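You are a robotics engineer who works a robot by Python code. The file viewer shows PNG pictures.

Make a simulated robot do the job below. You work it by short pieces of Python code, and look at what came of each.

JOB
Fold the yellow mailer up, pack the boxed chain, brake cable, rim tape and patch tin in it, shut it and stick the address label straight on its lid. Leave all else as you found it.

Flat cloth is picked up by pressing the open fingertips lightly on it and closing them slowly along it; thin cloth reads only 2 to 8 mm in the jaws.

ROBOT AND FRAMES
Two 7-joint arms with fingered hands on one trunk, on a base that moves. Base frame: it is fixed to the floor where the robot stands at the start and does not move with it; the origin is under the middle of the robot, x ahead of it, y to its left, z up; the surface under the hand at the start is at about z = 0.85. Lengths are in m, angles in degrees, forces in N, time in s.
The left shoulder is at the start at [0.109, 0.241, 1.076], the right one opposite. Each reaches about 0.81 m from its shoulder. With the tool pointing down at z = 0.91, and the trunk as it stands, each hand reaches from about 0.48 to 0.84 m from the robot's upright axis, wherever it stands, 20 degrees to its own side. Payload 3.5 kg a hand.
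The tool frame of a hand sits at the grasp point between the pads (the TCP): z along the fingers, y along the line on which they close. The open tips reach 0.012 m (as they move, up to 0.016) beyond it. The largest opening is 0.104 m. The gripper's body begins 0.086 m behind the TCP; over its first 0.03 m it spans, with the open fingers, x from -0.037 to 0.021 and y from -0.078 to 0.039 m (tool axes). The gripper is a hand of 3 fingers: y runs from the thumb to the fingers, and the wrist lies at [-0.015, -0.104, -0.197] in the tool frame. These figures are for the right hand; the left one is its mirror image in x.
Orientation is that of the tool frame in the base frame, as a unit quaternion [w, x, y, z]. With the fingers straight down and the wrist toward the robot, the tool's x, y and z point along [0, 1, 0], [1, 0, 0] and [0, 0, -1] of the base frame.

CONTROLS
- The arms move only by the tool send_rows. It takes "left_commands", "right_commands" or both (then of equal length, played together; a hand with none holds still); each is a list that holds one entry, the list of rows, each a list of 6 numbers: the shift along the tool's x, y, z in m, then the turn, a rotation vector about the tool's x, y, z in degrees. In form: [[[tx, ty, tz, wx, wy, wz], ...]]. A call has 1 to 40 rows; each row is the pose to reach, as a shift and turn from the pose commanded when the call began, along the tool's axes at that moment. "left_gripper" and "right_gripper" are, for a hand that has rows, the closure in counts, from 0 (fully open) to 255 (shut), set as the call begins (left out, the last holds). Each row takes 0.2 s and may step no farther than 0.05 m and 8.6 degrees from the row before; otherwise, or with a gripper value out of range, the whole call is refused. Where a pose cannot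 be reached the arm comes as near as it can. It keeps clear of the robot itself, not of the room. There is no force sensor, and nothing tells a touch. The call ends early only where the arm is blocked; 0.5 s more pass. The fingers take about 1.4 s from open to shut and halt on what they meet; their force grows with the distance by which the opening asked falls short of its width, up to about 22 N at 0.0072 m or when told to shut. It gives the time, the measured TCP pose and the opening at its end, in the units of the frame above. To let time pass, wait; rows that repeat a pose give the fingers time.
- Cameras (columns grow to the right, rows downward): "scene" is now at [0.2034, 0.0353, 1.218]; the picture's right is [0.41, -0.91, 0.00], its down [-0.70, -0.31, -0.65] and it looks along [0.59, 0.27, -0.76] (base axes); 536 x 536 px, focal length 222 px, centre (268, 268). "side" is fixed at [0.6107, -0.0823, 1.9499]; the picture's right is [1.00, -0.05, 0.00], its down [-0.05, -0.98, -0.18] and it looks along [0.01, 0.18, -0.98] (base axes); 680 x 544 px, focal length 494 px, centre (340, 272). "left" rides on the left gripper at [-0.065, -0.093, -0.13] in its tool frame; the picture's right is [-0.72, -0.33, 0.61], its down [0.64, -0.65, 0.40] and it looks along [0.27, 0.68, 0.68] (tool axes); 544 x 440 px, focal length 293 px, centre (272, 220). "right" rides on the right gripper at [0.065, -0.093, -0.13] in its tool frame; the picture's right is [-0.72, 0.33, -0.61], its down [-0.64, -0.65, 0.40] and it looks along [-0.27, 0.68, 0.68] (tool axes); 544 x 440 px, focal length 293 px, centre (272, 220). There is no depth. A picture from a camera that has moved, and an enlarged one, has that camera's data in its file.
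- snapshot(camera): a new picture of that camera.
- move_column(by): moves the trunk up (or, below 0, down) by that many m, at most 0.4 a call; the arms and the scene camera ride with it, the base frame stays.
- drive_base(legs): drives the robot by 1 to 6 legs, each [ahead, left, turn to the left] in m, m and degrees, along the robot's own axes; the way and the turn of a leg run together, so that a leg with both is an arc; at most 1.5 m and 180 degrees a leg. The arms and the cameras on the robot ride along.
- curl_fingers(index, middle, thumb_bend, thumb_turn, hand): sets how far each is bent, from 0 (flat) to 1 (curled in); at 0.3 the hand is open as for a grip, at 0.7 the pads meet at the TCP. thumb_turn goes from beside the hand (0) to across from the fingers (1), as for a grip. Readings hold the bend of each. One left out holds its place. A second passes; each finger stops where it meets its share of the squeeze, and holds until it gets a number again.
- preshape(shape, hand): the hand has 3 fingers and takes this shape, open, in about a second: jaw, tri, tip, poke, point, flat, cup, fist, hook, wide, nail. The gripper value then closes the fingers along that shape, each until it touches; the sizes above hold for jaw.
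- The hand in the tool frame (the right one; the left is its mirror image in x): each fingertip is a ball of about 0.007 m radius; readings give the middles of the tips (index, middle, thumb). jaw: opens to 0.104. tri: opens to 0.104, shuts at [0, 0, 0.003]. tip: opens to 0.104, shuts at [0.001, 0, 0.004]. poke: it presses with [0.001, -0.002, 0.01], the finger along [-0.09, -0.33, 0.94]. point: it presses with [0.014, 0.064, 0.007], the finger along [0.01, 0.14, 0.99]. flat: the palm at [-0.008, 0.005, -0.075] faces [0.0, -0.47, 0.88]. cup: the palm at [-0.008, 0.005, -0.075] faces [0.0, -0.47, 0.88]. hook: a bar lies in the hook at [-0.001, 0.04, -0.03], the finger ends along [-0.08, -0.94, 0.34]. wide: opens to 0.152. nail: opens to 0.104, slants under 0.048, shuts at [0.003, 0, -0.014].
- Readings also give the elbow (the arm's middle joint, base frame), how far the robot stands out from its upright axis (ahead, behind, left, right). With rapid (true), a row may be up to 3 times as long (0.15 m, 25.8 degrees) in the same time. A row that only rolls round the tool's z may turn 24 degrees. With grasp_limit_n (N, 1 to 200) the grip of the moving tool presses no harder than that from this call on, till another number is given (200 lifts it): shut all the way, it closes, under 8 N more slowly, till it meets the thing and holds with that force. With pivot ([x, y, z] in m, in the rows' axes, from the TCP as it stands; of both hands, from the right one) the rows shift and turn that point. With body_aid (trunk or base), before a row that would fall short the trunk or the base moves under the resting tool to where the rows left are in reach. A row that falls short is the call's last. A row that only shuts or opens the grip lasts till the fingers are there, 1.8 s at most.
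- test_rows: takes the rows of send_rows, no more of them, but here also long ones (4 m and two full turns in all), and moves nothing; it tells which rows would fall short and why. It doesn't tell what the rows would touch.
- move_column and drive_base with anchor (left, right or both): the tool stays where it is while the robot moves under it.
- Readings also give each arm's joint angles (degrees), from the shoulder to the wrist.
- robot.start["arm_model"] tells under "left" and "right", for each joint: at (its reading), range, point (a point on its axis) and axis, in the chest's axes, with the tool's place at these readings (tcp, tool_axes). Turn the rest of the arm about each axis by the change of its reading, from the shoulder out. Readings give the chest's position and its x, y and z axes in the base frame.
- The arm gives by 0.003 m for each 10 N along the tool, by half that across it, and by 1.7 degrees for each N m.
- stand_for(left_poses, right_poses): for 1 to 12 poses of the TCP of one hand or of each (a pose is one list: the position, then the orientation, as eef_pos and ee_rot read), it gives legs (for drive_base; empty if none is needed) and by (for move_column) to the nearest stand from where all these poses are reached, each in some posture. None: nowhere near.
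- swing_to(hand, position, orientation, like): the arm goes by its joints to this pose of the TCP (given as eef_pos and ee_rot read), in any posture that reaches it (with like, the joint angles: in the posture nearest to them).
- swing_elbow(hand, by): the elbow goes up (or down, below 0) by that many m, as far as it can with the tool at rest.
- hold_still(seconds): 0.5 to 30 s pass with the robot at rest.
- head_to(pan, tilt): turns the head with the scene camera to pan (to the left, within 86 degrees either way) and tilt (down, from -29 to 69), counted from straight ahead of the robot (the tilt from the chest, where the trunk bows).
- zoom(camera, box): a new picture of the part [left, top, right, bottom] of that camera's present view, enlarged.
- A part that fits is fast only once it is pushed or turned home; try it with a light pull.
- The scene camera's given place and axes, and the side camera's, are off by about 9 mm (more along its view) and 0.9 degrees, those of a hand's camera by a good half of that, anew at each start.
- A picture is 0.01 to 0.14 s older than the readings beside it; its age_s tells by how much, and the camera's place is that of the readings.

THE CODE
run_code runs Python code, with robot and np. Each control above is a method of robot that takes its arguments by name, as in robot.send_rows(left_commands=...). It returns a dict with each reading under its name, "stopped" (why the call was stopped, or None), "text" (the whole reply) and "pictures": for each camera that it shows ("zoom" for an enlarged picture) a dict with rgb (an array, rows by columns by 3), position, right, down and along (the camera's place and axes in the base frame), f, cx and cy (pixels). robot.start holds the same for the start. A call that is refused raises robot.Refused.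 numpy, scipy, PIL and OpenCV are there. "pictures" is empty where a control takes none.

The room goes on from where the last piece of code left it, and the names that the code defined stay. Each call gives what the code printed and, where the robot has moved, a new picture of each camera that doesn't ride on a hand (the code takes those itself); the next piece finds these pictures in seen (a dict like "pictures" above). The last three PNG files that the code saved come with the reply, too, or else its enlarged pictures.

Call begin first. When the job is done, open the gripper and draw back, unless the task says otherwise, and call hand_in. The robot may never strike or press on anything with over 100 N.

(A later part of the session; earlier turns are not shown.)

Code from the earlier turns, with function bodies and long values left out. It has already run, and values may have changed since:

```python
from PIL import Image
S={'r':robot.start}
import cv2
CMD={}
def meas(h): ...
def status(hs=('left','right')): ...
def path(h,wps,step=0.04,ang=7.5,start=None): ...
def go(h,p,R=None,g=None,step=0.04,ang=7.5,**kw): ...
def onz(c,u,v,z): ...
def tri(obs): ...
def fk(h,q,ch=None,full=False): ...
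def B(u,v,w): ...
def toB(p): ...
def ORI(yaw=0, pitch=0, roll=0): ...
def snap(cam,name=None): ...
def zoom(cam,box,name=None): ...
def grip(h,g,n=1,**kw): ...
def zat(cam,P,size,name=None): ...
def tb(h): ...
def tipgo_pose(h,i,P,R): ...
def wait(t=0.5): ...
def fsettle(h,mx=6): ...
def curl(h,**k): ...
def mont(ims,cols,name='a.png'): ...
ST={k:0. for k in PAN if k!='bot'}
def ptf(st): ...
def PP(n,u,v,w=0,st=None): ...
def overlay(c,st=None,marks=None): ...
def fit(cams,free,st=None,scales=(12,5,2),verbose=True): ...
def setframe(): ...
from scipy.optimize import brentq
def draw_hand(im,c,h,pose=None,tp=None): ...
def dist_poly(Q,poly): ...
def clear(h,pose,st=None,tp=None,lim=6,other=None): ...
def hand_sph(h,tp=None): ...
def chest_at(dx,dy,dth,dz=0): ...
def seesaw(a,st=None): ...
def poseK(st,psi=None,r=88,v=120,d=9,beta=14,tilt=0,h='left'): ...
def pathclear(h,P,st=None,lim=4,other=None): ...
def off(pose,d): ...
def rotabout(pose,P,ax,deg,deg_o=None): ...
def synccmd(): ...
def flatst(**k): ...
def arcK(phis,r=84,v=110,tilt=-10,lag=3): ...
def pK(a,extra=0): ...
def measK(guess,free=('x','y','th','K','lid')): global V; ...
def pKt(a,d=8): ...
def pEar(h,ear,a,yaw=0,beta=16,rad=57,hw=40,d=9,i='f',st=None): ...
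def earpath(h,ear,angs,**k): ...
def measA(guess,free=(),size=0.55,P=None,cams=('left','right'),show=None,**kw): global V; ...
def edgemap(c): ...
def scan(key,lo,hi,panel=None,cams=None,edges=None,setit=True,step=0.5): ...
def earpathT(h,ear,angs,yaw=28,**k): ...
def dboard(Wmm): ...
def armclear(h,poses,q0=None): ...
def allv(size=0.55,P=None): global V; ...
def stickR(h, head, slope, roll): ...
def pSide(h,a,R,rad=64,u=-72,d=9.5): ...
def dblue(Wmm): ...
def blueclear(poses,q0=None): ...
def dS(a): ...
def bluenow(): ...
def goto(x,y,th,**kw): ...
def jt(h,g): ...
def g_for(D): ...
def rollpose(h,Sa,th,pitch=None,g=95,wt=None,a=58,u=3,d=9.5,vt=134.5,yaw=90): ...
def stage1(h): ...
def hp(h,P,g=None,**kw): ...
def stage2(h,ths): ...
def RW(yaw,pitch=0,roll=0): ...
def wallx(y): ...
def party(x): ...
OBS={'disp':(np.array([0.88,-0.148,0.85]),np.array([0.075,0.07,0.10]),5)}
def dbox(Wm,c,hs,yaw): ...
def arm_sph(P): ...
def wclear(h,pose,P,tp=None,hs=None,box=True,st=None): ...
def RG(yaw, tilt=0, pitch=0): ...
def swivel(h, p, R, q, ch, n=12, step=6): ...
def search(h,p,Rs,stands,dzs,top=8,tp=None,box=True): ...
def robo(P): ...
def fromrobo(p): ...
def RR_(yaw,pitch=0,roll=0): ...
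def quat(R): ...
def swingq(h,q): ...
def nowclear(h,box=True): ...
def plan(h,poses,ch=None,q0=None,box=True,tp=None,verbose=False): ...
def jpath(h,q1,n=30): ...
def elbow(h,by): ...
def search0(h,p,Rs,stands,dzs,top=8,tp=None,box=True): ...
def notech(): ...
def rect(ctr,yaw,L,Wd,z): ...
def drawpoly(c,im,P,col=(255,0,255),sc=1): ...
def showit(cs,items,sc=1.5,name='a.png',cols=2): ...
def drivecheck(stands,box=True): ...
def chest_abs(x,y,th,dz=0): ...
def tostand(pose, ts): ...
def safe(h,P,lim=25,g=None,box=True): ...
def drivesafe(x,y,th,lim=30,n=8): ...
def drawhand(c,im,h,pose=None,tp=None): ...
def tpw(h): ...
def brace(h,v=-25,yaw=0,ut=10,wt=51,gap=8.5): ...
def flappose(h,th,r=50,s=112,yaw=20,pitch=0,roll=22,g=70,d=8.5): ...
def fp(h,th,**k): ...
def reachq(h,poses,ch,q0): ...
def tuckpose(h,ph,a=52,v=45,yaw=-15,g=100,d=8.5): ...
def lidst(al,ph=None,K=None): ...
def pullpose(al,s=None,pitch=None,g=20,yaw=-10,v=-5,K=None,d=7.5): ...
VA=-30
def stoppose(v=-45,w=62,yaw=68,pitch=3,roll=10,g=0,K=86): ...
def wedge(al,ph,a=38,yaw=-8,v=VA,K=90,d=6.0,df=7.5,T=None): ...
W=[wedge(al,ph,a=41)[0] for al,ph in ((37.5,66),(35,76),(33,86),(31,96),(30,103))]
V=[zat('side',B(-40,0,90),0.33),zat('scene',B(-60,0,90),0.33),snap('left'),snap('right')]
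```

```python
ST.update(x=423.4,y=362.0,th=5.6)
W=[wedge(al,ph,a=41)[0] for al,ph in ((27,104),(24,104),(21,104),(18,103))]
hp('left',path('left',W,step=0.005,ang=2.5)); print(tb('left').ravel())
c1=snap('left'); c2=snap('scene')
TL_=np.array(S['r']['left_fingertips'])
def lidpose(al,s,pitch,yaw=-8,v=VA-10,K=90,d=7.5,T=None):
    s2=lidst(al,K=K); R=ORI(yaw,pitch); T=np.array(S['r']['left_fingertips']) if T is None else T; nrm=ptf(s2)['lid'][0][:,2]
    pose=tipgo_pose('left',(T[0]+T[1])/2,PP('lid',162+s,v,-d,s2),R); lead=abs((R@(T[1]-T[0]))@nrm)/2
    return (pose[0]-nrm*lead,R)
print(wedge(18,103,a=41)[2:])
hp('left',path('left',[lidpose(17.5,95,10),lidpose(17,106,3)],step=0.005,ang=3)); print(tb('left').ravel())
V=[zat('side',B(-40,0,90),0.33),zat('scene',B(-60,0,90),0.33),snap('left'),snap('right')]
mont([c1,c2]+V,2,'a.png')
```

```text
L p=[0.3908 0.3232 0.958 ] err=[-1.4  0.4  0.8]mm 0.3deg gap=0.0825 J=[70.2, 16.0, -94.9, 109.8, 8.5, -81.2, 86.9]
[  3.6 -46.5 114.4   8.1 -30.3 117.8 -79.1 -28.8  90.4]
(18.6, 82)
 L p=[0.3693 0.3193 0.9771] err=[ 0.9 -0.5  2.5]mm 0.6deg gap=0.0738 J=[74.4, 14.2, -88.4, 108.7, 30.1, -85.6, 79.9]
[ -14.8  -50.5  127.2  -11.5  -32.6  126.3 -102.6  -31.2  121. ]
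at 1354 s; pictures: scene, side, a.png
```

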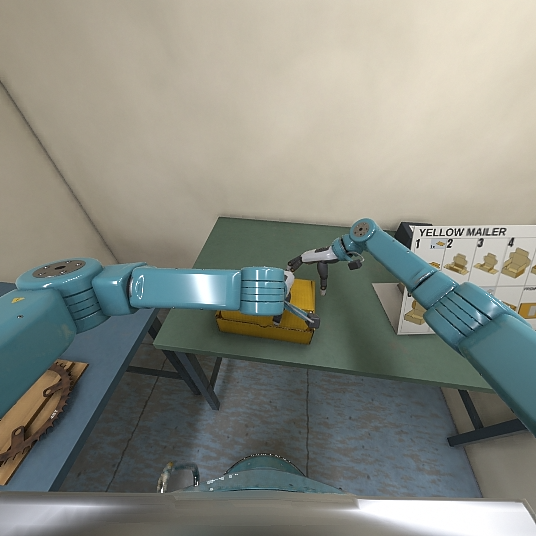

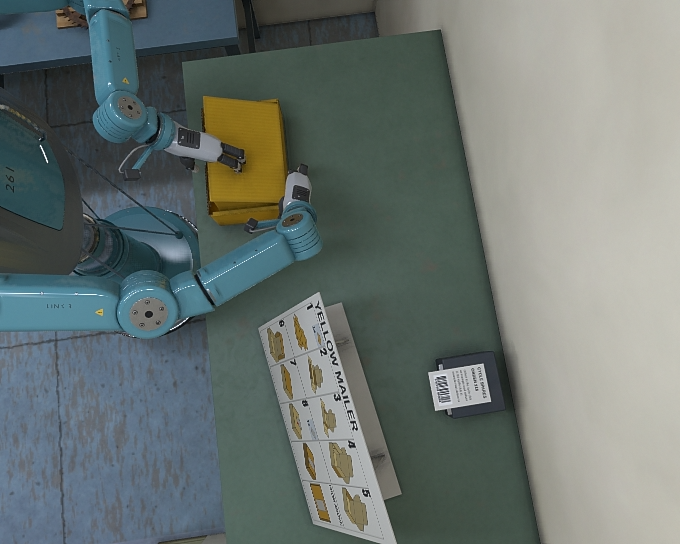

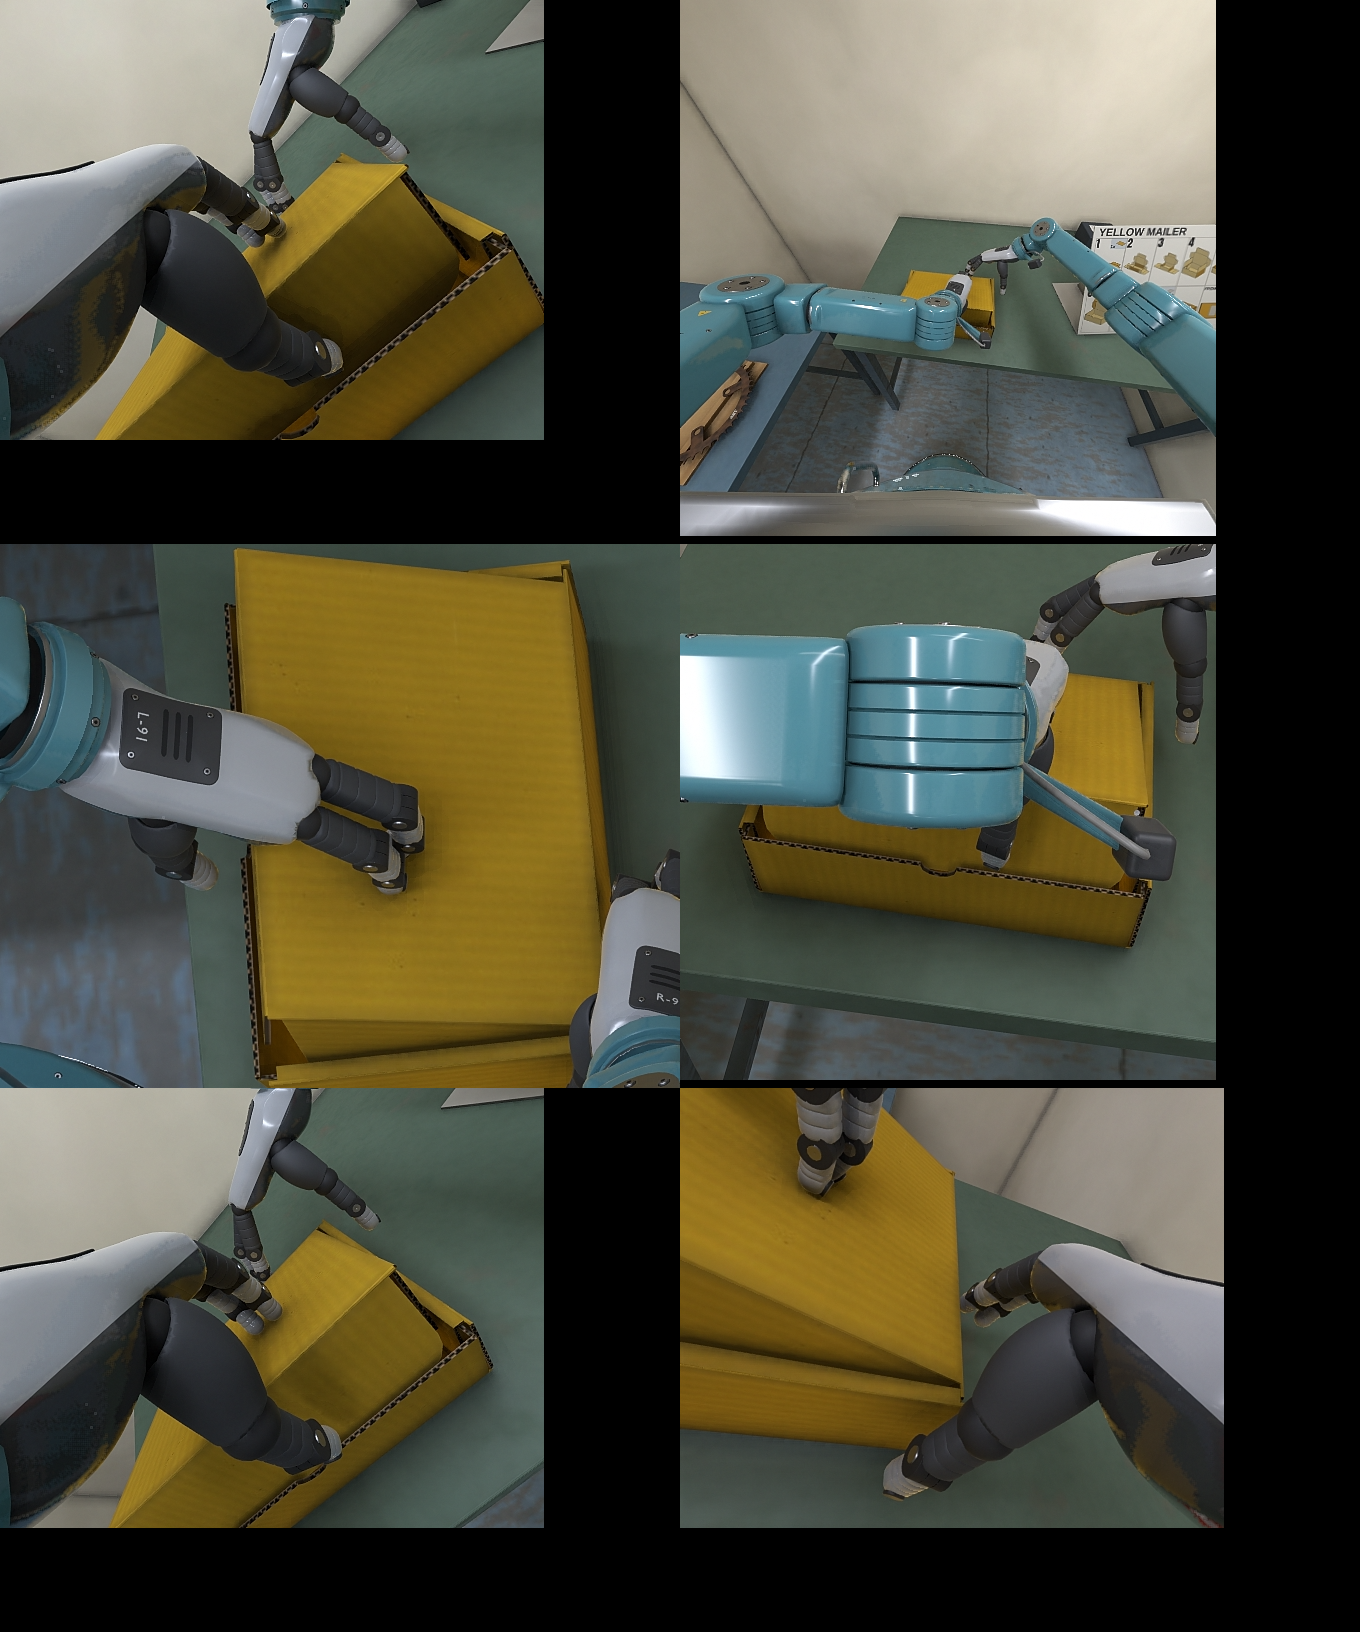

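```python
T_=np.array(S['r']['left_fingertips'])
for als in ((14,11,8),(5,3,1.5,0)):
    hp('left',path('left',[lidpose(al,108,2,T=T_) for al in als],step=0.004,ang=3)); print(tb('left').ravel())
ST.update(lidst(1,86,90))
V=[zat('side',B(0,0,80),0.36),zat('scene',B(-30,0,70),0.36),snap('left'),snap('right')]
ST.update(fit(V,['x','y','th','K','lid'])); mont(V+[overlay(V[2]),overlay(V[3])],2,'a.png')
```

```text
L p=[0.3588 0.3205 0.9554] err=[-0.1  0.2 -0. ]mm 0.6deg gap=0.0735 J=[72.0, 14.8, -89.6, 109.1, 28.4, -84.8, 80.7]
[ -25.8  -46.3  103.3  -24.8  -30.   103.6 -113.   -29.   100.1]
 L p=[0.3561 0.3205 0.9407] err=[-0.7  0.5  0. ]mm 0.6deg gap=0.0736 J=[70.4, 14.8, -90.7, 108.2, 26.5, -83.6, 81.1]
[ -28.4  -46.    88.6  -25.9  -29.5   88.6 -115.7  -28.8   85.4]
{'x': 421.0, 'y': 358.8, 'th': 3.1, 'K': 92.5, 'lid': 512.9} inl 0.42
at 1358 s; pictures: scene, side, a.png
```

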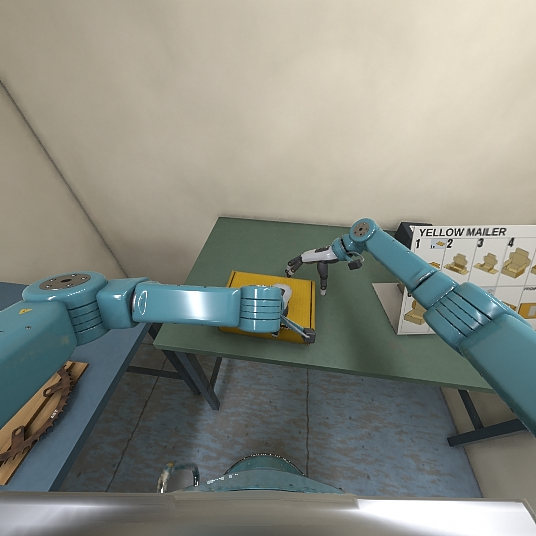

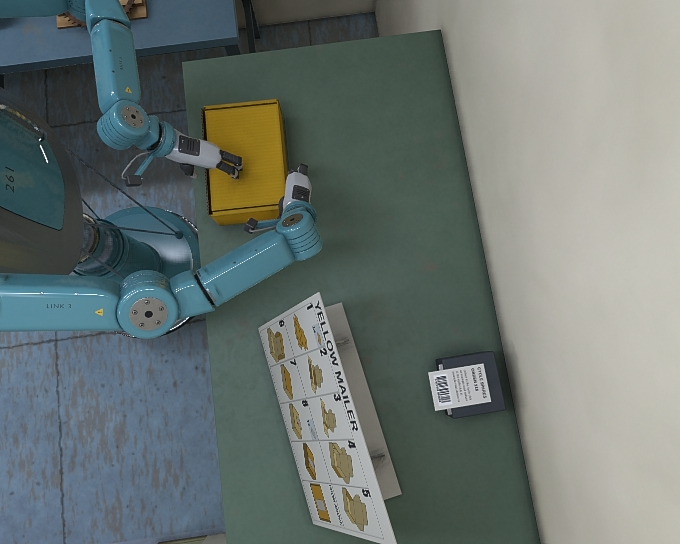

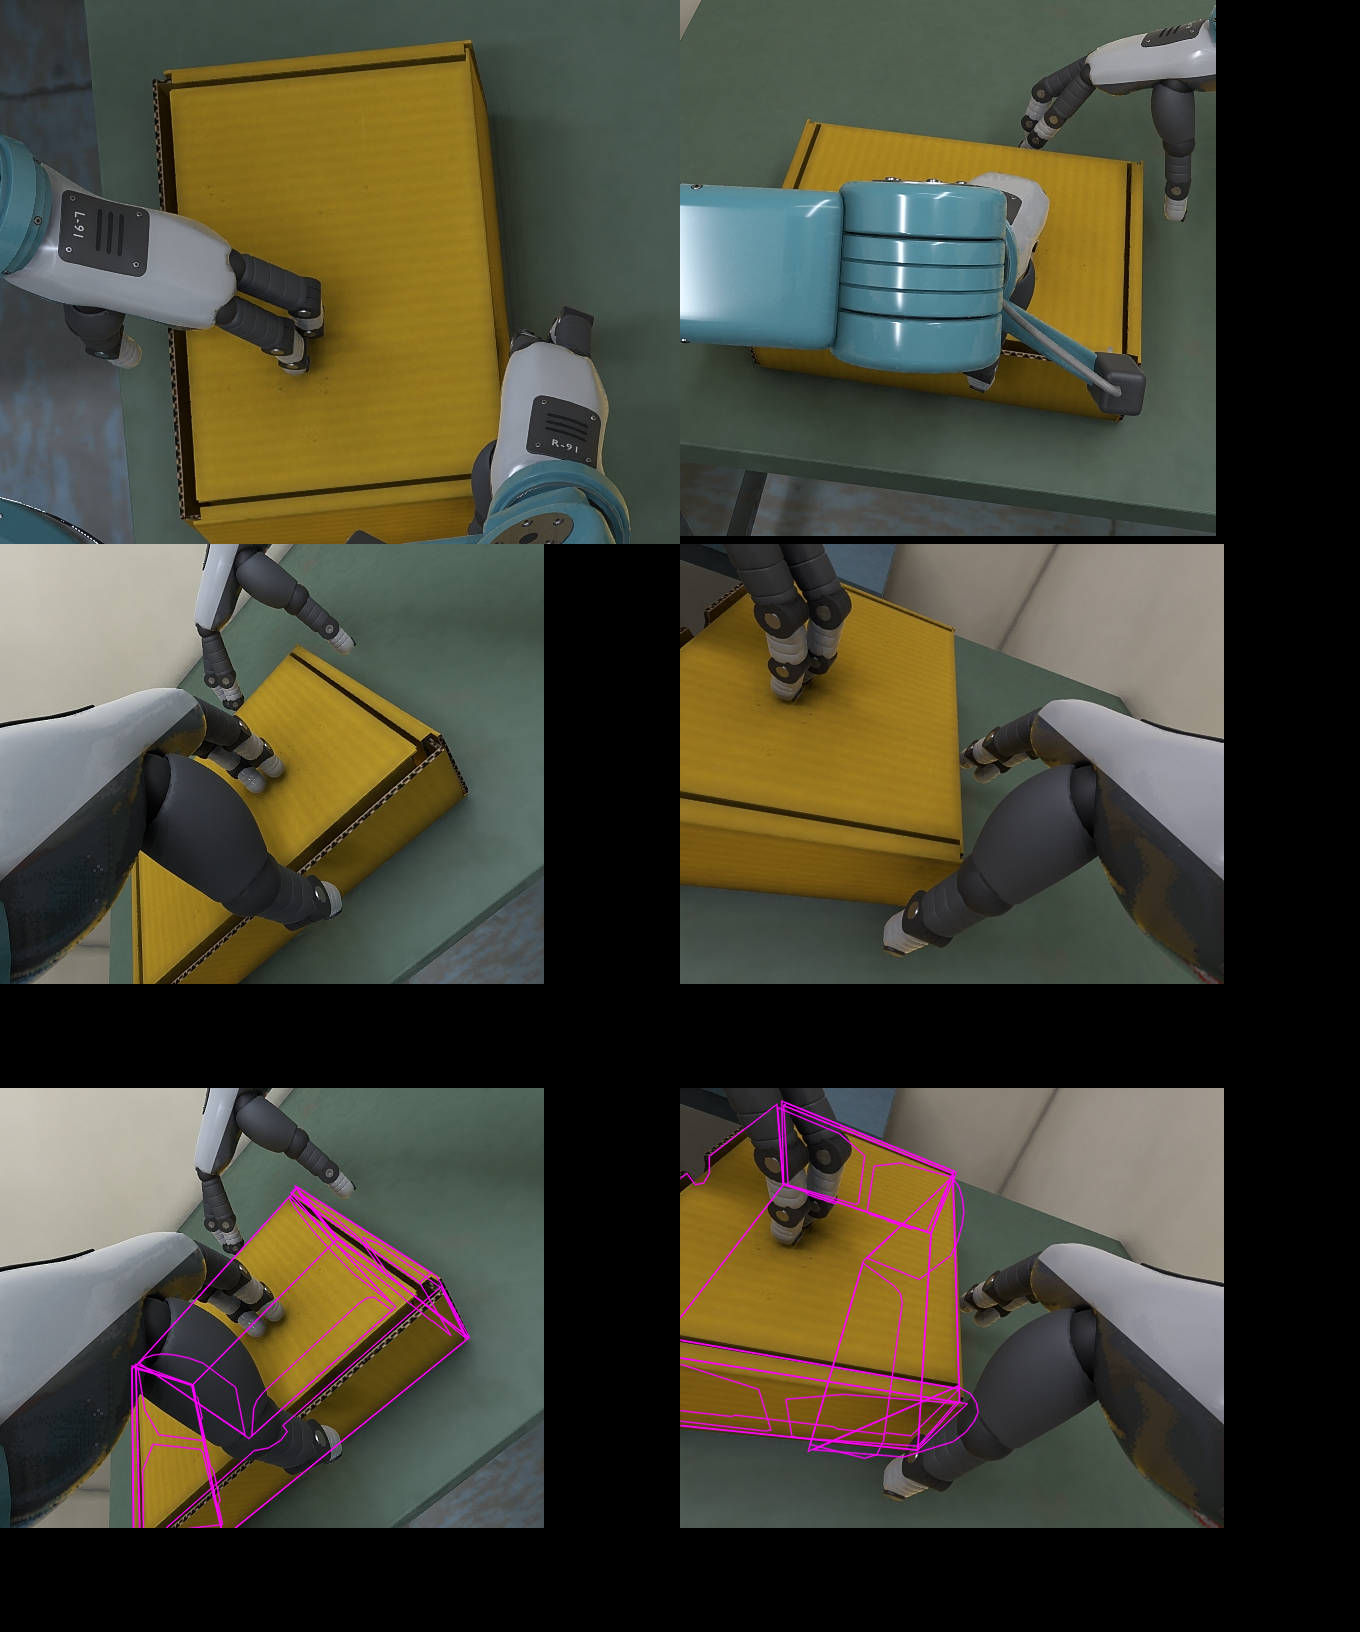

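```python
ST.update(x=421.5,y=360,th=3.5,K=90,lid=90,tuck=85)
cur=CMD['left']; go('left',*off(cur,(0,0,-2.5)),step=0.001); print(tb('left').ravel())
go('right',*off(CMD['right'],(10,0,0)),step=0.004,quiet=True)
wait(30); wait(30); c0=zat('right',B(-40,-115,80),0.2)
for dz in (0,3,6,10,16):
    go('left',*off(cur,(0,0,dz)),step=0.002,quiet=True)
wait(2); c1=zat('right',B(-40,-115,80),0.2); print(tb('left').ravel())
mont([c0,c1,zat('side',B(0,0,80),0.36),snap('left')],2,'a.png')
```

```text
L p=[0.3567 0.3199 0.9386] err=[-0.1 -0.1  0.4]mm 0.6deg gap=0.0738 J=[70.1, 14.9, -90.9, 108.1, 26.1, -83.3, 81.2]
[ -27.9  -46.8   86.5  -25.4  -30.3   86.5 -115.2  -29.3   83.3]
[ -28.4  -46.7  104.9  -25.9  -30.2  105.  -115.7  -29.2  102.1]
at 1425 s; pictures: scene, side, a.png
```

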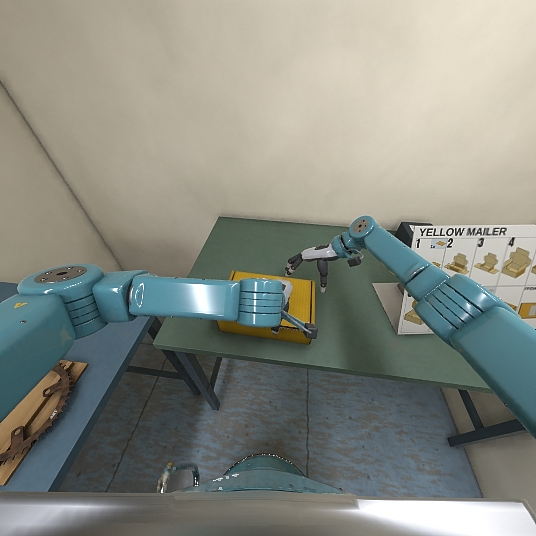

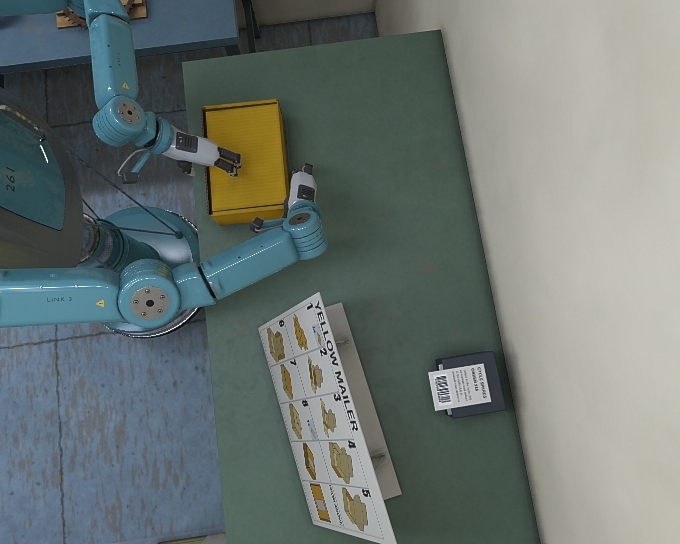

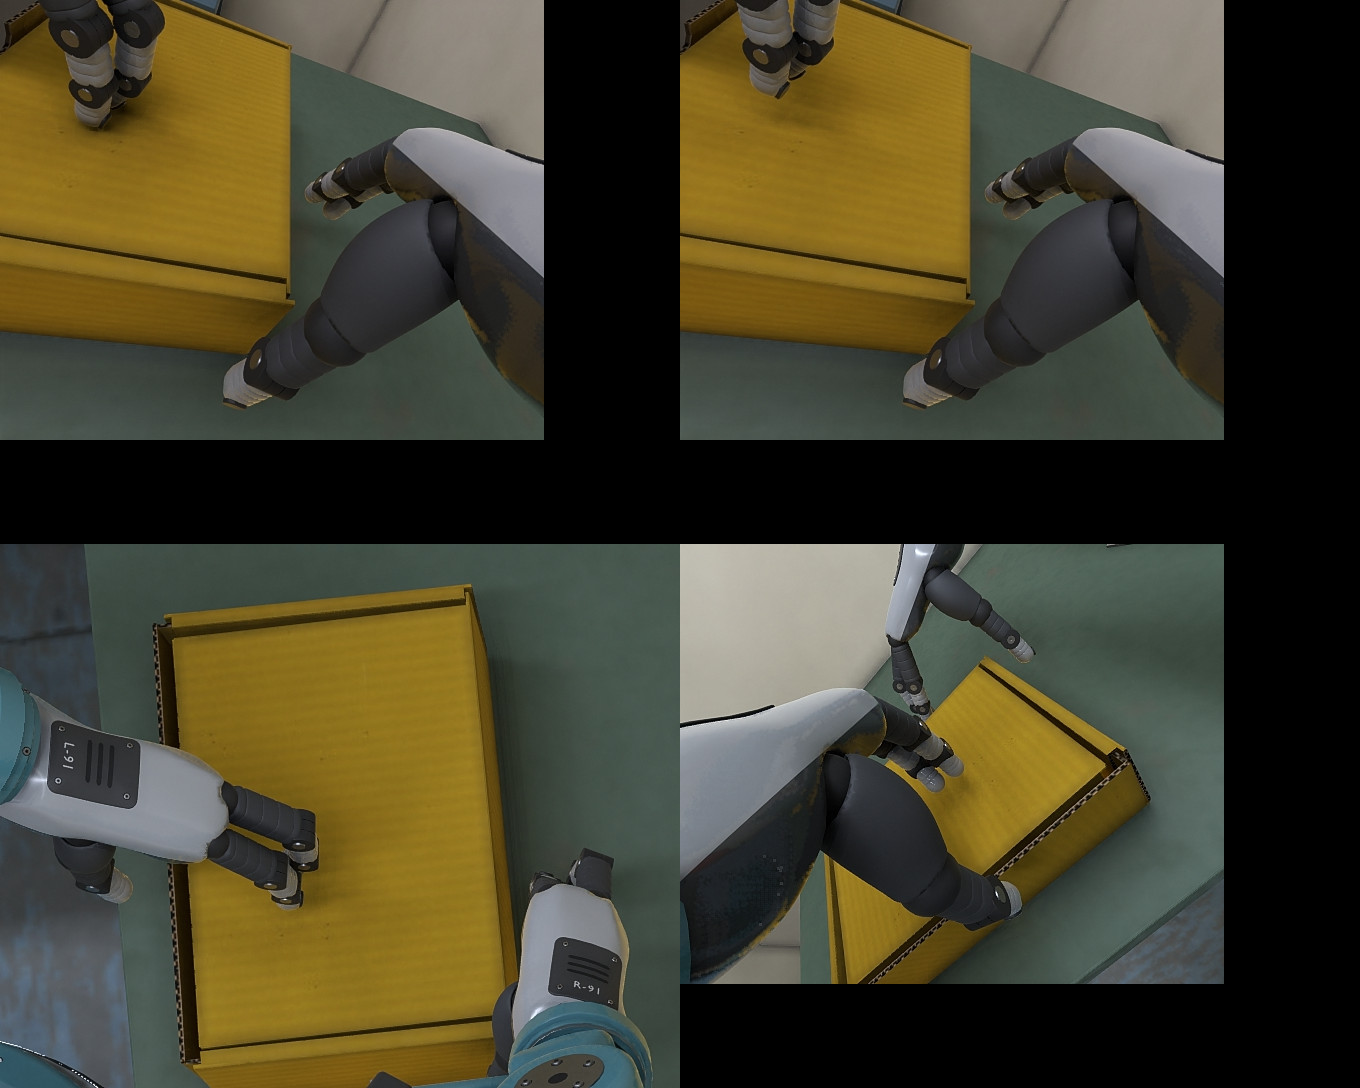

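```python
go('left',*off(CMD['left'],(0,0,60)),step=0.02,quiet=True); go('right',*off(CMD['right'],(5,0,80)),step=0.02,quiet=True)
safe('right',path('right',[(B(0,-210,280),ORI(45,20))],step=0.03,ang=6),box=False)
go('left',B(-20,170,230),ORI(-40,25))
V=[zat('side',B(0,0,80),0.36),zat('scene',B(0,0,70),0.36),snap('left'),snap('right')]; mont(V,2,'a.png'); Vshut=V
ARC={'f':[],'t':[]}
curl('left',index=0.3,middle=0.3,thumb_bend=0.2,thumb_turn=1)
for b in (0.5,0.6,0.7,0.75,0.8,0.85,0.9):
    curl('left',index=b,middle=b); ARC['f'].append((b,np.array(S['r']['left_fingertips'][:2])))
curl('left',index=0.3,middle=0.3)
for b in (0.3,0.4,0.5,0.6,0.7,0.8):
    curl('left',thumb_bend=b); ARC['t'].append((b,np.array(S['r']['left_fingertips'][2])))
curl('left',thumb_bend=0.3)
```

```text
({'board': 75, 'wall': 364, 'part': 423, 'disp': 362, 'table': 220}, np.float64(0.1), array([ 56.,  66., -40., 122.,  74., -53.,  11.]), array([ 0.19, -0.2 ,  1.19]))
 R p=[0.4426 0.153  1.1313] err=[-2.   0.1  1.3]mm 0.4deg gap=0.0982 J=[56.2, 66.6, -41.3, 122.7, 73.4, -51.9, 11.9]
 L p=[0.3888 0.5299 1.0808] err=[1.4 0.8 0.8]mm 0.3deg gap=0.0736 J=[83.3, 65.1, -86.3, 115.6, 73.0, -24.3, 11.0]
left [0.32, 0.3, 0.18, 0.97] [[-0.0058, 0.0546, 0.0039], [0.0102, 0.0588, 0.0037], [-0.0011, -0.0684, -0.0015]]
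left [0.5, 0.5, 0.22, 0.97] [[-0.0061, 0.0334, 0.0042], [0.0109, 0.0337, 0.0046], [-0.0011, -0.0684, -0.0015]]
left [0.6, 0.6, 0.21, 0.97] [[-0.006, 0.0212, 0.0038], [0.0105, 0.0205, 0.0038], [-0.0011, -0.0684, -0.0015]]
left [0.69, 0.7, 0.2, 0.97] [[-0.0057, 0.0073, 0.0034], [0.0105, 0.0068, 0.0039], [-0.0011, -0.0684, -0.0015]]
left [0.75, 0.75, 0.19, 0.97] [[-0.0051, -0.0041, -0.0044], [0.01, -0.0031, -0.0051], [-0.0011, -0.0684, -0.0015]]
left [0.8, 0.8, 0.25, 0.99] [[-0.004, -0.0112, -0.0138], [0.0099, -0.0099, -0.0155], [-0.0011, -0.0684, -0.0015]]
left [0.85, 0.85, 0.25, 0.99] [[-0.0034, -0.0167, -0.0257], [0.0096, -0.013, -0.0276], [-0.0011, -0.0684, -0.0015]]
left [0.9, 0.9, 0.25, 0.99] [[-0.0043, -0.0155, -0.0387], [0.0093, -0.0138, -0.0388], [-0.0011, -0.0684, -0.0015]]
left [0.35, 0.3, 0.17, 0.97] [[-0.0059, 0.0514, 0.0051], [0.0114, 0.0604, 0.0045], [-0.0011, -0.0684, -0.0015]]
left [0.32, 0.3, 0.35, 0.97] [[-0.0055, 0.0555, 0.0042], [0.0114, 0.0604, 0.0045], [-0.0007, -0.0591, 0.0018]]
left [0.32, 0.3, 0.41, 0.98] [[-0.0055, 0.0555, 0.0042], [0.0114, 0.0604, 0.0045], [-0.0002, -0.0466, 0.0028]]
left [0.32, 0.3, 0.47, 0.99] [[-0.0055, 0.0555, 0.0042], [0.0114, 0.0604, 0.0045], [-0.0003, -0.034, 0.0031]]
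left [0.32, 0.3, 0.48, 1.0] [[-0.0055, 0.0555, 0.0042], [0.0114, 0.0604, 0.0045], [-0.0005, -0.0212, 0.003]]
left [0.32, 0.3, 0.71, 1.0] [[-0.0055, 0.0555, 0.0042], [0.0114, 0.0604, 0.0045], [0.0006, -0.0066, 0.0015]]
left [0.32, 0.3, 0.82, 1.0] [[-0.0064, 0.0562, 0.0047], [0.0114, 0.0604, 0.0045], [-0.0042, 0.0109, -0.0048]]
left [0.31, 0.3, 0.3, 0.97] [[-0.0064, 0.0562, 0.0047], [0.0114, 0.0604, 0.0045], [0.0, -0.0598, 0.0026]]
at 1463 s; pictures: scene, side, a.png
```

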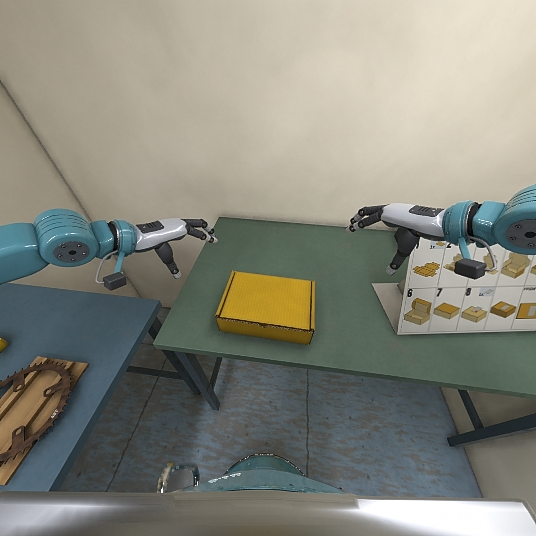

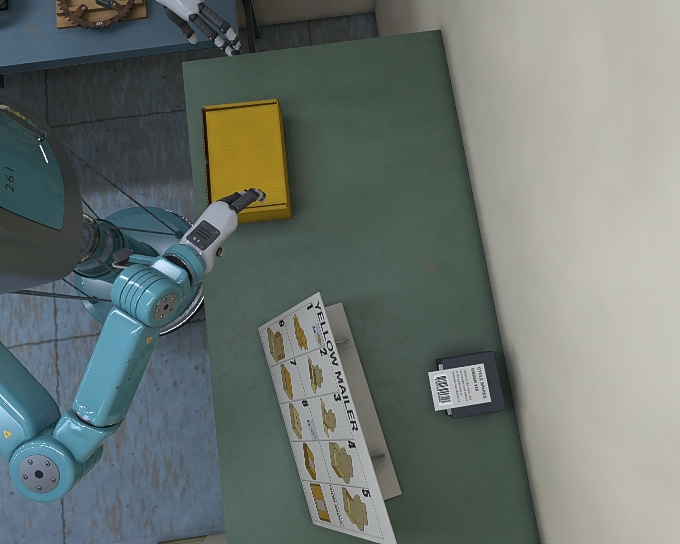

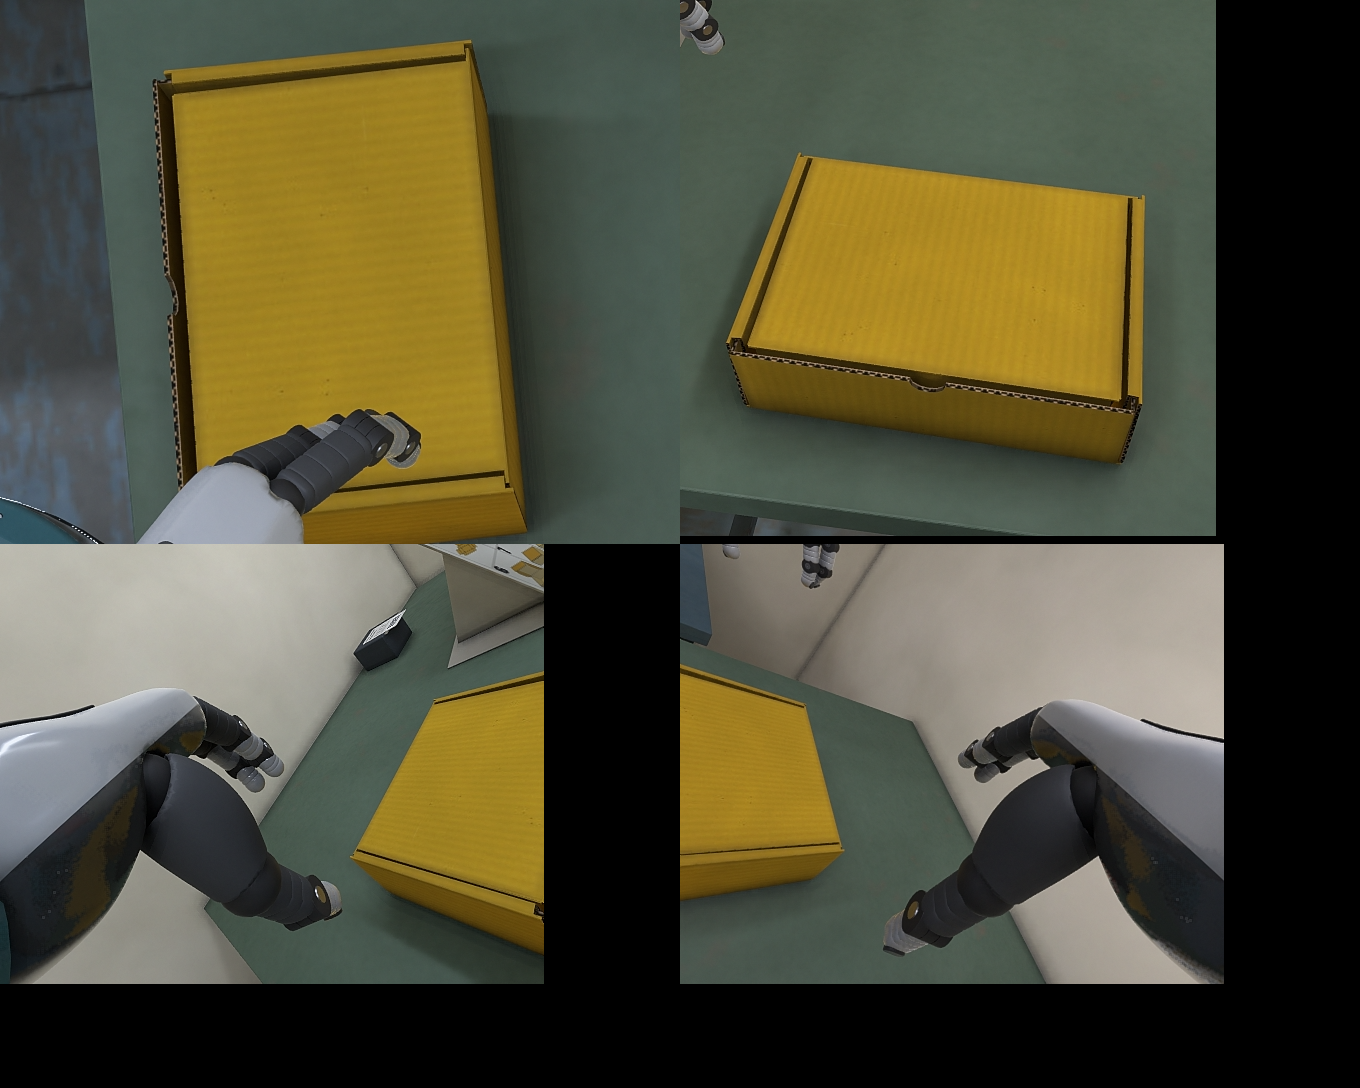

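```python
import inspect
print(OBS)
status()
```

```text
{'disp': (array([ 0.88 , -0.148,  0.85 ]), array([0.075, 0.07 , 0.1  ]), 5)}
 L p=[0.3885 0.5297 1.0805] err=[1.1 0.6 0.5]mm 0.2deg gap=0.1011 J=[83.3, 65.0, -86.3, 115.7, 72.8, -24.5, 11.2]
 R p=[0.4418 0.1535 1.1299] err=[-2.8  0.6 -0.1]mm 0.3deg gap=0.0982 J=[56.1, 66.6, -41.3, 122.7, 73.3, -51.9, 12.2]
at 1463 s; pictures: none, as the robot has not moved
```

```python
Pc=B(0,0,80)
a=zat('side',Pc,0.42); b=zat('scene',Pc,0.42)
print(a['rgb'].shape,b['rgb'].shape)
mont([a,b],2,'a.png')
ims=[]
lidc=np.array([PP('lid',u,v) for u,v in ((162,-115),(320.4,-115),(320.4,115),(162,115))]); print(lidc)
for c in (a,b):
    im=np.ascontiguousarray(c['rgb'].copy()); drawpoly(c,im,lidc); ims.append(im)
mont(ims,2,'b.png')
La,Lb=a,b
```

```text
(544, 680, 3) (536, 536, 3)
[[0.5114 0.2505 0.9313]
 [0.3532 0.2408 0.9313]
 [0.3392 0.4704 0.9307]
 [0.4973 0.4801 0.9307]]
at 1463 s; pictures: a.png, b.png
```

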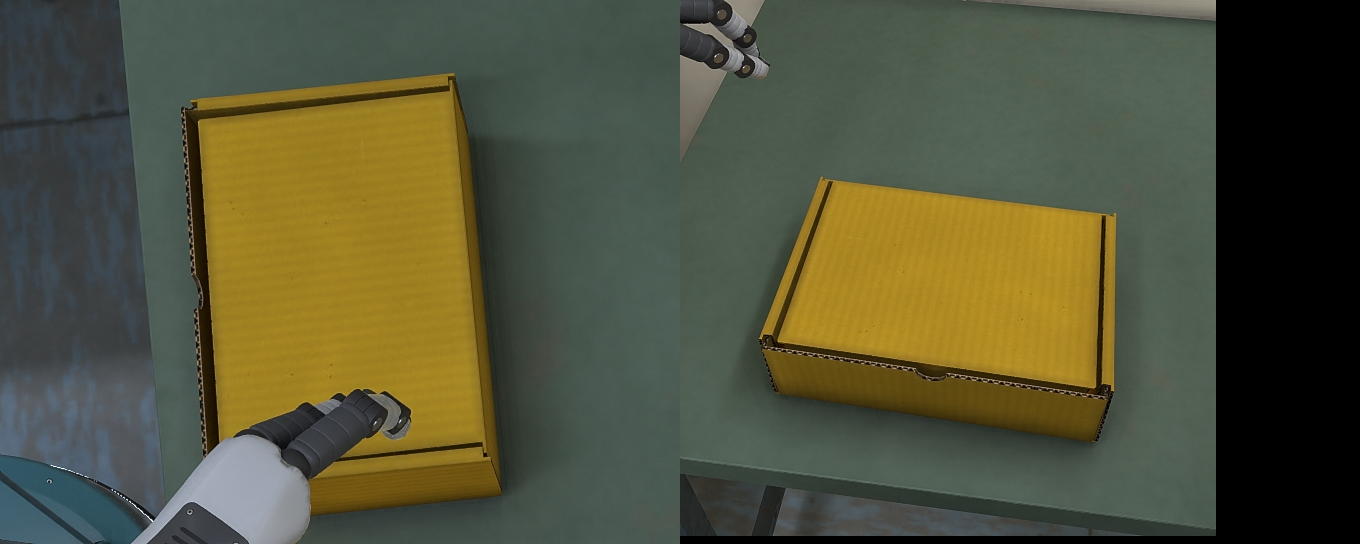

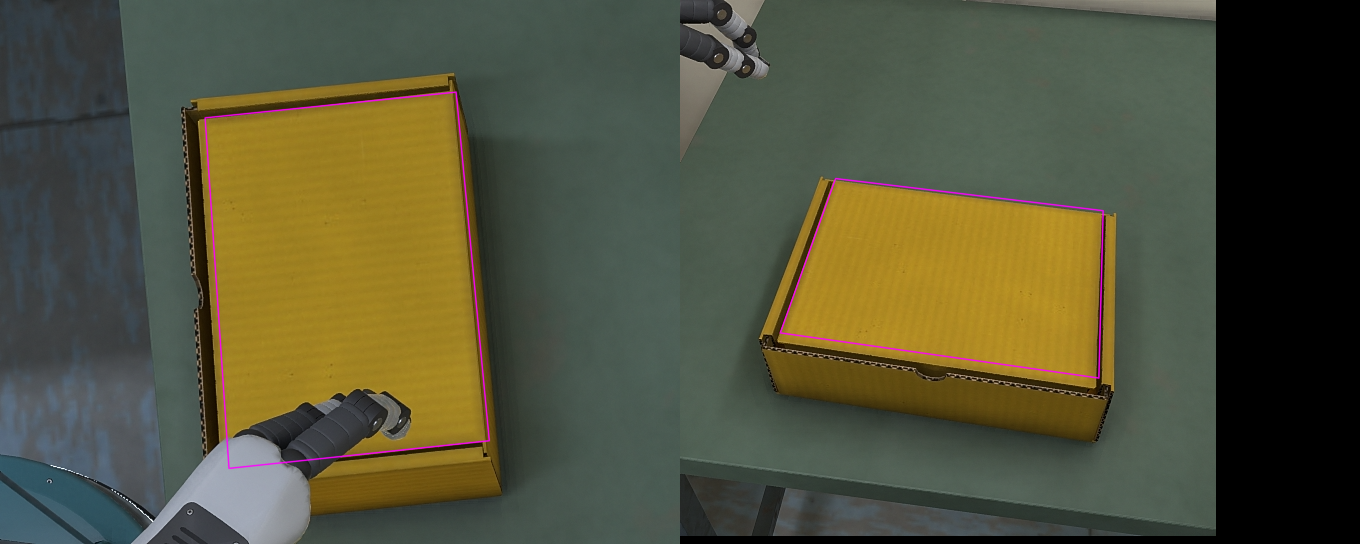

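```python
for nm,(u1,v1),(u2,v2) in (('FL',(452,91),(153,182)),('NL',(199,121),(99,341)),('FR',(482,443),(422,215))):
    print(nm,tri([(La,u1,v1),(Lb,u2,v2)]))
print(onz(Lb,416,388,0.928))
drivecheck([(-0.14,0.25,12),(-0.14,0.2,0)])
# plan parking
h='right'; q1=[30,12,-5,134,25,-38,-15]
ch=chest_abs(-0.14,0.25,12)
q0=np.array(S['r'][h+'_joint angles'],float)
for t in np.linspace(0,1,6):
    p_,R_,P,ax=fk(h,q0+(np.array(q1)-q0)*t,ch,True); print(np.round(p_,3),wclear(h,(p_,R_),P),np.round(P[3],2))
print({k:v for k,v in S['r'].items() if k not in('pictures','text')})
```

```text
FL (array([0.4948, 0.4817, 0.9282]), [array([0. , 0.5]), array([-0.3, -0.2])])
NL (array([0.3346, 0.4701, 0.9266]), [array([0.1, 0.3]), array([-0.3, -0.2])])
FR (array([0.5072, 0.25  , 0.9296]), [array([ 0.3, -0.8]), array([0.5, 0.3])])
[0.3468 0.2414 0.928 ]
[-0.14  0.25 12.  ] [('left', array([0.33, 0.52, 1.08]), 'box', 138), ('right', array([0.38, 0.14, 1.13]), 'board', 207)]
[-0.14  0.2   0.  ] [('left', array([0.37, 0.37, 1.08]), 'box', 112), ('right', array([ 0.35, -0.01,  1.13]), 'board', 164)]
[0.381 0.143 1.13 ] {'board': 207, 'wall': 507, 'part': 417, 'disp': 491, 'table': 339, 'box': 209} [ 0.13 -0.21  1.2 ]
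[0.383 0.204 1.163] {'board': 234, 'wall': 510, 'part': 449, 'disp': 526, 'table': 291, 'box': 202} [ 0.15 -0.18  1.16]
[0.382 0.245 1.207] {'board': 267, 'wall': 518, 'part': 488, 'disp': 553, 'table': 249, 'box': 226} [ 0.16 -0.14  1.11]
[0.384 0.261 1.255] {'board': 287, 'wall': 523, 'part': 531, 'disp': 575, 'table': 215, 'box': 265} [ 0.16 -0.1   1.07]
[0.392 0.247 1.296] {'board': 281, 'wall': 523, 'part': 579, 'disp': 580, 'table': 195, 'box': 290} [ 0.14 -0.05  1.04]
[0.405 0.207 1.32 ] {'board': 271, 'wall': 517, 'part': 629, 'disp': 565, 'table': 190, 'box': 270} [ 0.12 -0.    1.01]
{'stopped': None, 'time_s': 1463.4, 'left_eef_pos': [0.3885, 0.5297, 1.0805], 'left_ee_rot': [0.191, 0.863, 0.457, 0.101], 'left_finger_gap': 0.1011, 'left_shape': 'fingers', 'left_bend': [0.31, 0.3, 0.3, 0.97], 'left_fingertips': [[-0.0064, 0.0562, 0.0047], [0.0114, 0.0604, 0.0045], [0.0, -0.0598, 0.0026]], 'left_joint angles': [83.3, 65.0, -86.3, 115.7, 72.8, -24.5, 11.2], 'left_elbow': [0.0166, 0.7946, 1.2411], 'right_eef_pos': [0.4418, 0.1535, 1.1299], 'right_ee_rot': [0.061, 0.332, 0.927, 0.164], 'right_finger_gap': 0.0982, 'right_shape': 'jaw', 'right_bend': [0.3, 0.3, 0.34, 0.97], 'right_fingertips': [[0.0058, 0.0576, 0.0039], [-0.0109, 0.0592, 0.0034], [-0.0002, -0.0589, 0.0024]], 'right_joint angles': [56.1, 66.6, -41.3, 122.7, 73.3, -51.9, 12.2], 'right_elbow': [0.1944, -0.2011, 1.1972], 'trunk travel left (down, up)': [-0.36, 0.394], 'robot x, y, heading': [-0.0773, 0.2626, 12.0], 'stands out': [0.57, 0.24, 0.568, 0.585], 'chest position': [-0.0479, 0.2675, 1.2677], 'chest axes': [[0.9751, 0.2054, -0.0833], [-0.2061, 0.9785, 0.0], [0.0815, 0.0172, 0.9965]], 'head pan, tilt': [0.0, 45.0]}
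at 1463 s; pictures: none, as the robot has not moved
```

```python
LID=np.array([[0.4948,0.4817,0.9285],[0.3346,0.4701,0.9266],[0.3468,0.2414,0.927],[0.5072,0.25,0.9296]])
ST.update(x=419.5,y=360.5,th=3.2); setframe()
drivesafe(-0.14,0.25,12)
hp('right',jpath('right',[30,12,-5,134,25,-38,-15]))
elbow('right',-0.14)
print(S['r']['stands out'],S['r']['robot x, y, heading'],nowclear('right'),nowclear('left'))
```

```text
drive clearance 133 ('left', 'box', array([-0.1 ,  0.26, 12.  ]))
base [-0.1375, 0.2519, 11.6] None stands [0.569, 0.24, 0.568, 0.585]
 R p=[0.4053 0.2041 1.322 ] err=[ 1.5 -0.5  0.1]mm 0.6deg gap=0.0982 J=[34.1, 30.5, -15.8, 133.6, 5.8, -32.9, 17.6]
None [0.1212, -0.0015, 1.0115] [30.3, 11.7, -4.5, 133.6, 26.6, -38.5, -16.3]
[0.57, 0.24, 0.568, 0.354] [-0.1378, 0.2518, 11.6] ({'board': 270, 'wall': 515, 'part': 631, 'disp': 565, 'table': 191, 'box': 269}, array([ 0.12 , -0.001,  1.012])) ({'board': 489, 'wall': 526, 'part': 1140, 'disp': 722, 'table': 292, 'box': 136}, array([-0.048,  0.783,  1.237]))
at 1469 s; pictures: scene, side
```

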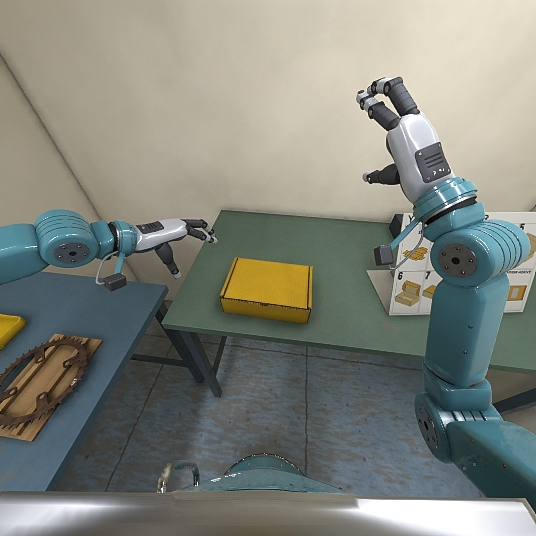

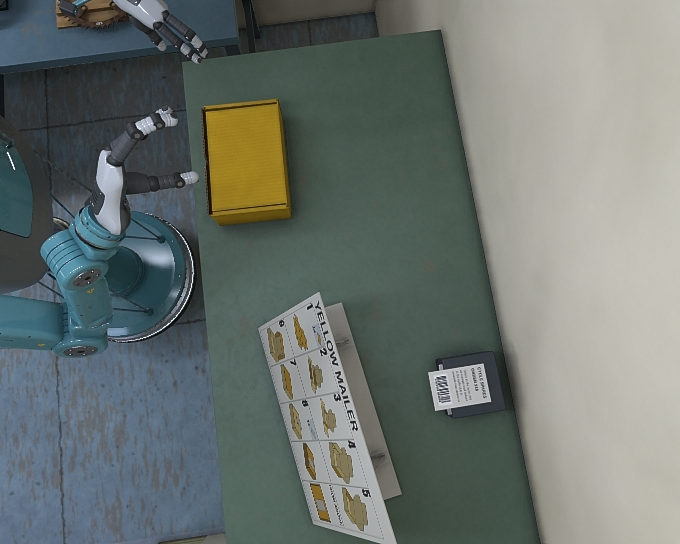

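```python
a=zat('side',np.array([0.855,-0.15,0.92]),0.26)
b=zoom('scene',[478,250,536,316])
c=zoom('side',[295,470,375,540])
mont([a,b,c],2,'a.png')
```

```text
at 1469 s; pictures: a.png
```

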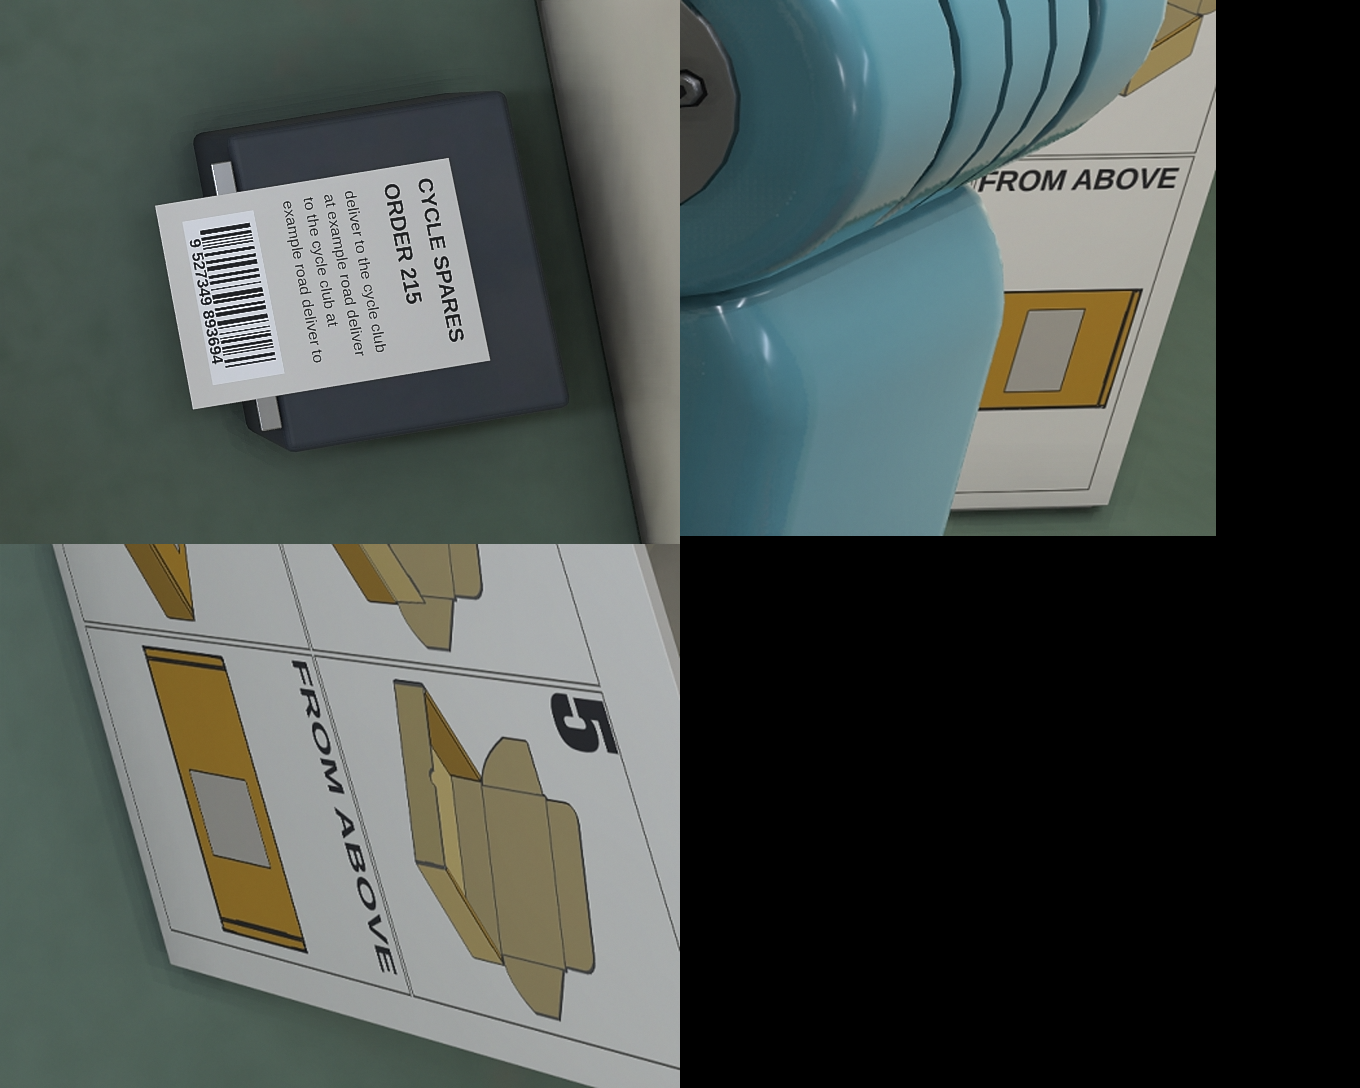

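```python
src=np.float32([[143,646-544],[224,657-544],[307,952-544],[223,931-544]])  # near-left, far-left, far-right, near-right
dst=np.float32([[100,100+168*2],[100,100],[100+252*2,100],[100+252*2,100+168*2]])
Hm=cv2.getPerspectiveTransform(src,dst)
w=cv2.warpPerspective(c['rgb'],Hm,(720,560))
lab=cv2.perspectiveTransform(np.float32([[[190,770-544],[246,781-544],[270,867-544],[213,855-544]]]),Hm)[0]
print((lab-[100+252,100+168])/2)
Image.fromarray(w).save('a.png')
```

```text
[[-18.3201  56.9663]
 [-17.7643 -57.0225]
 [ 56.1241 -56.6285]
 [ 56.579   58.8805]]
at 1469 s; pictures: a.png
```

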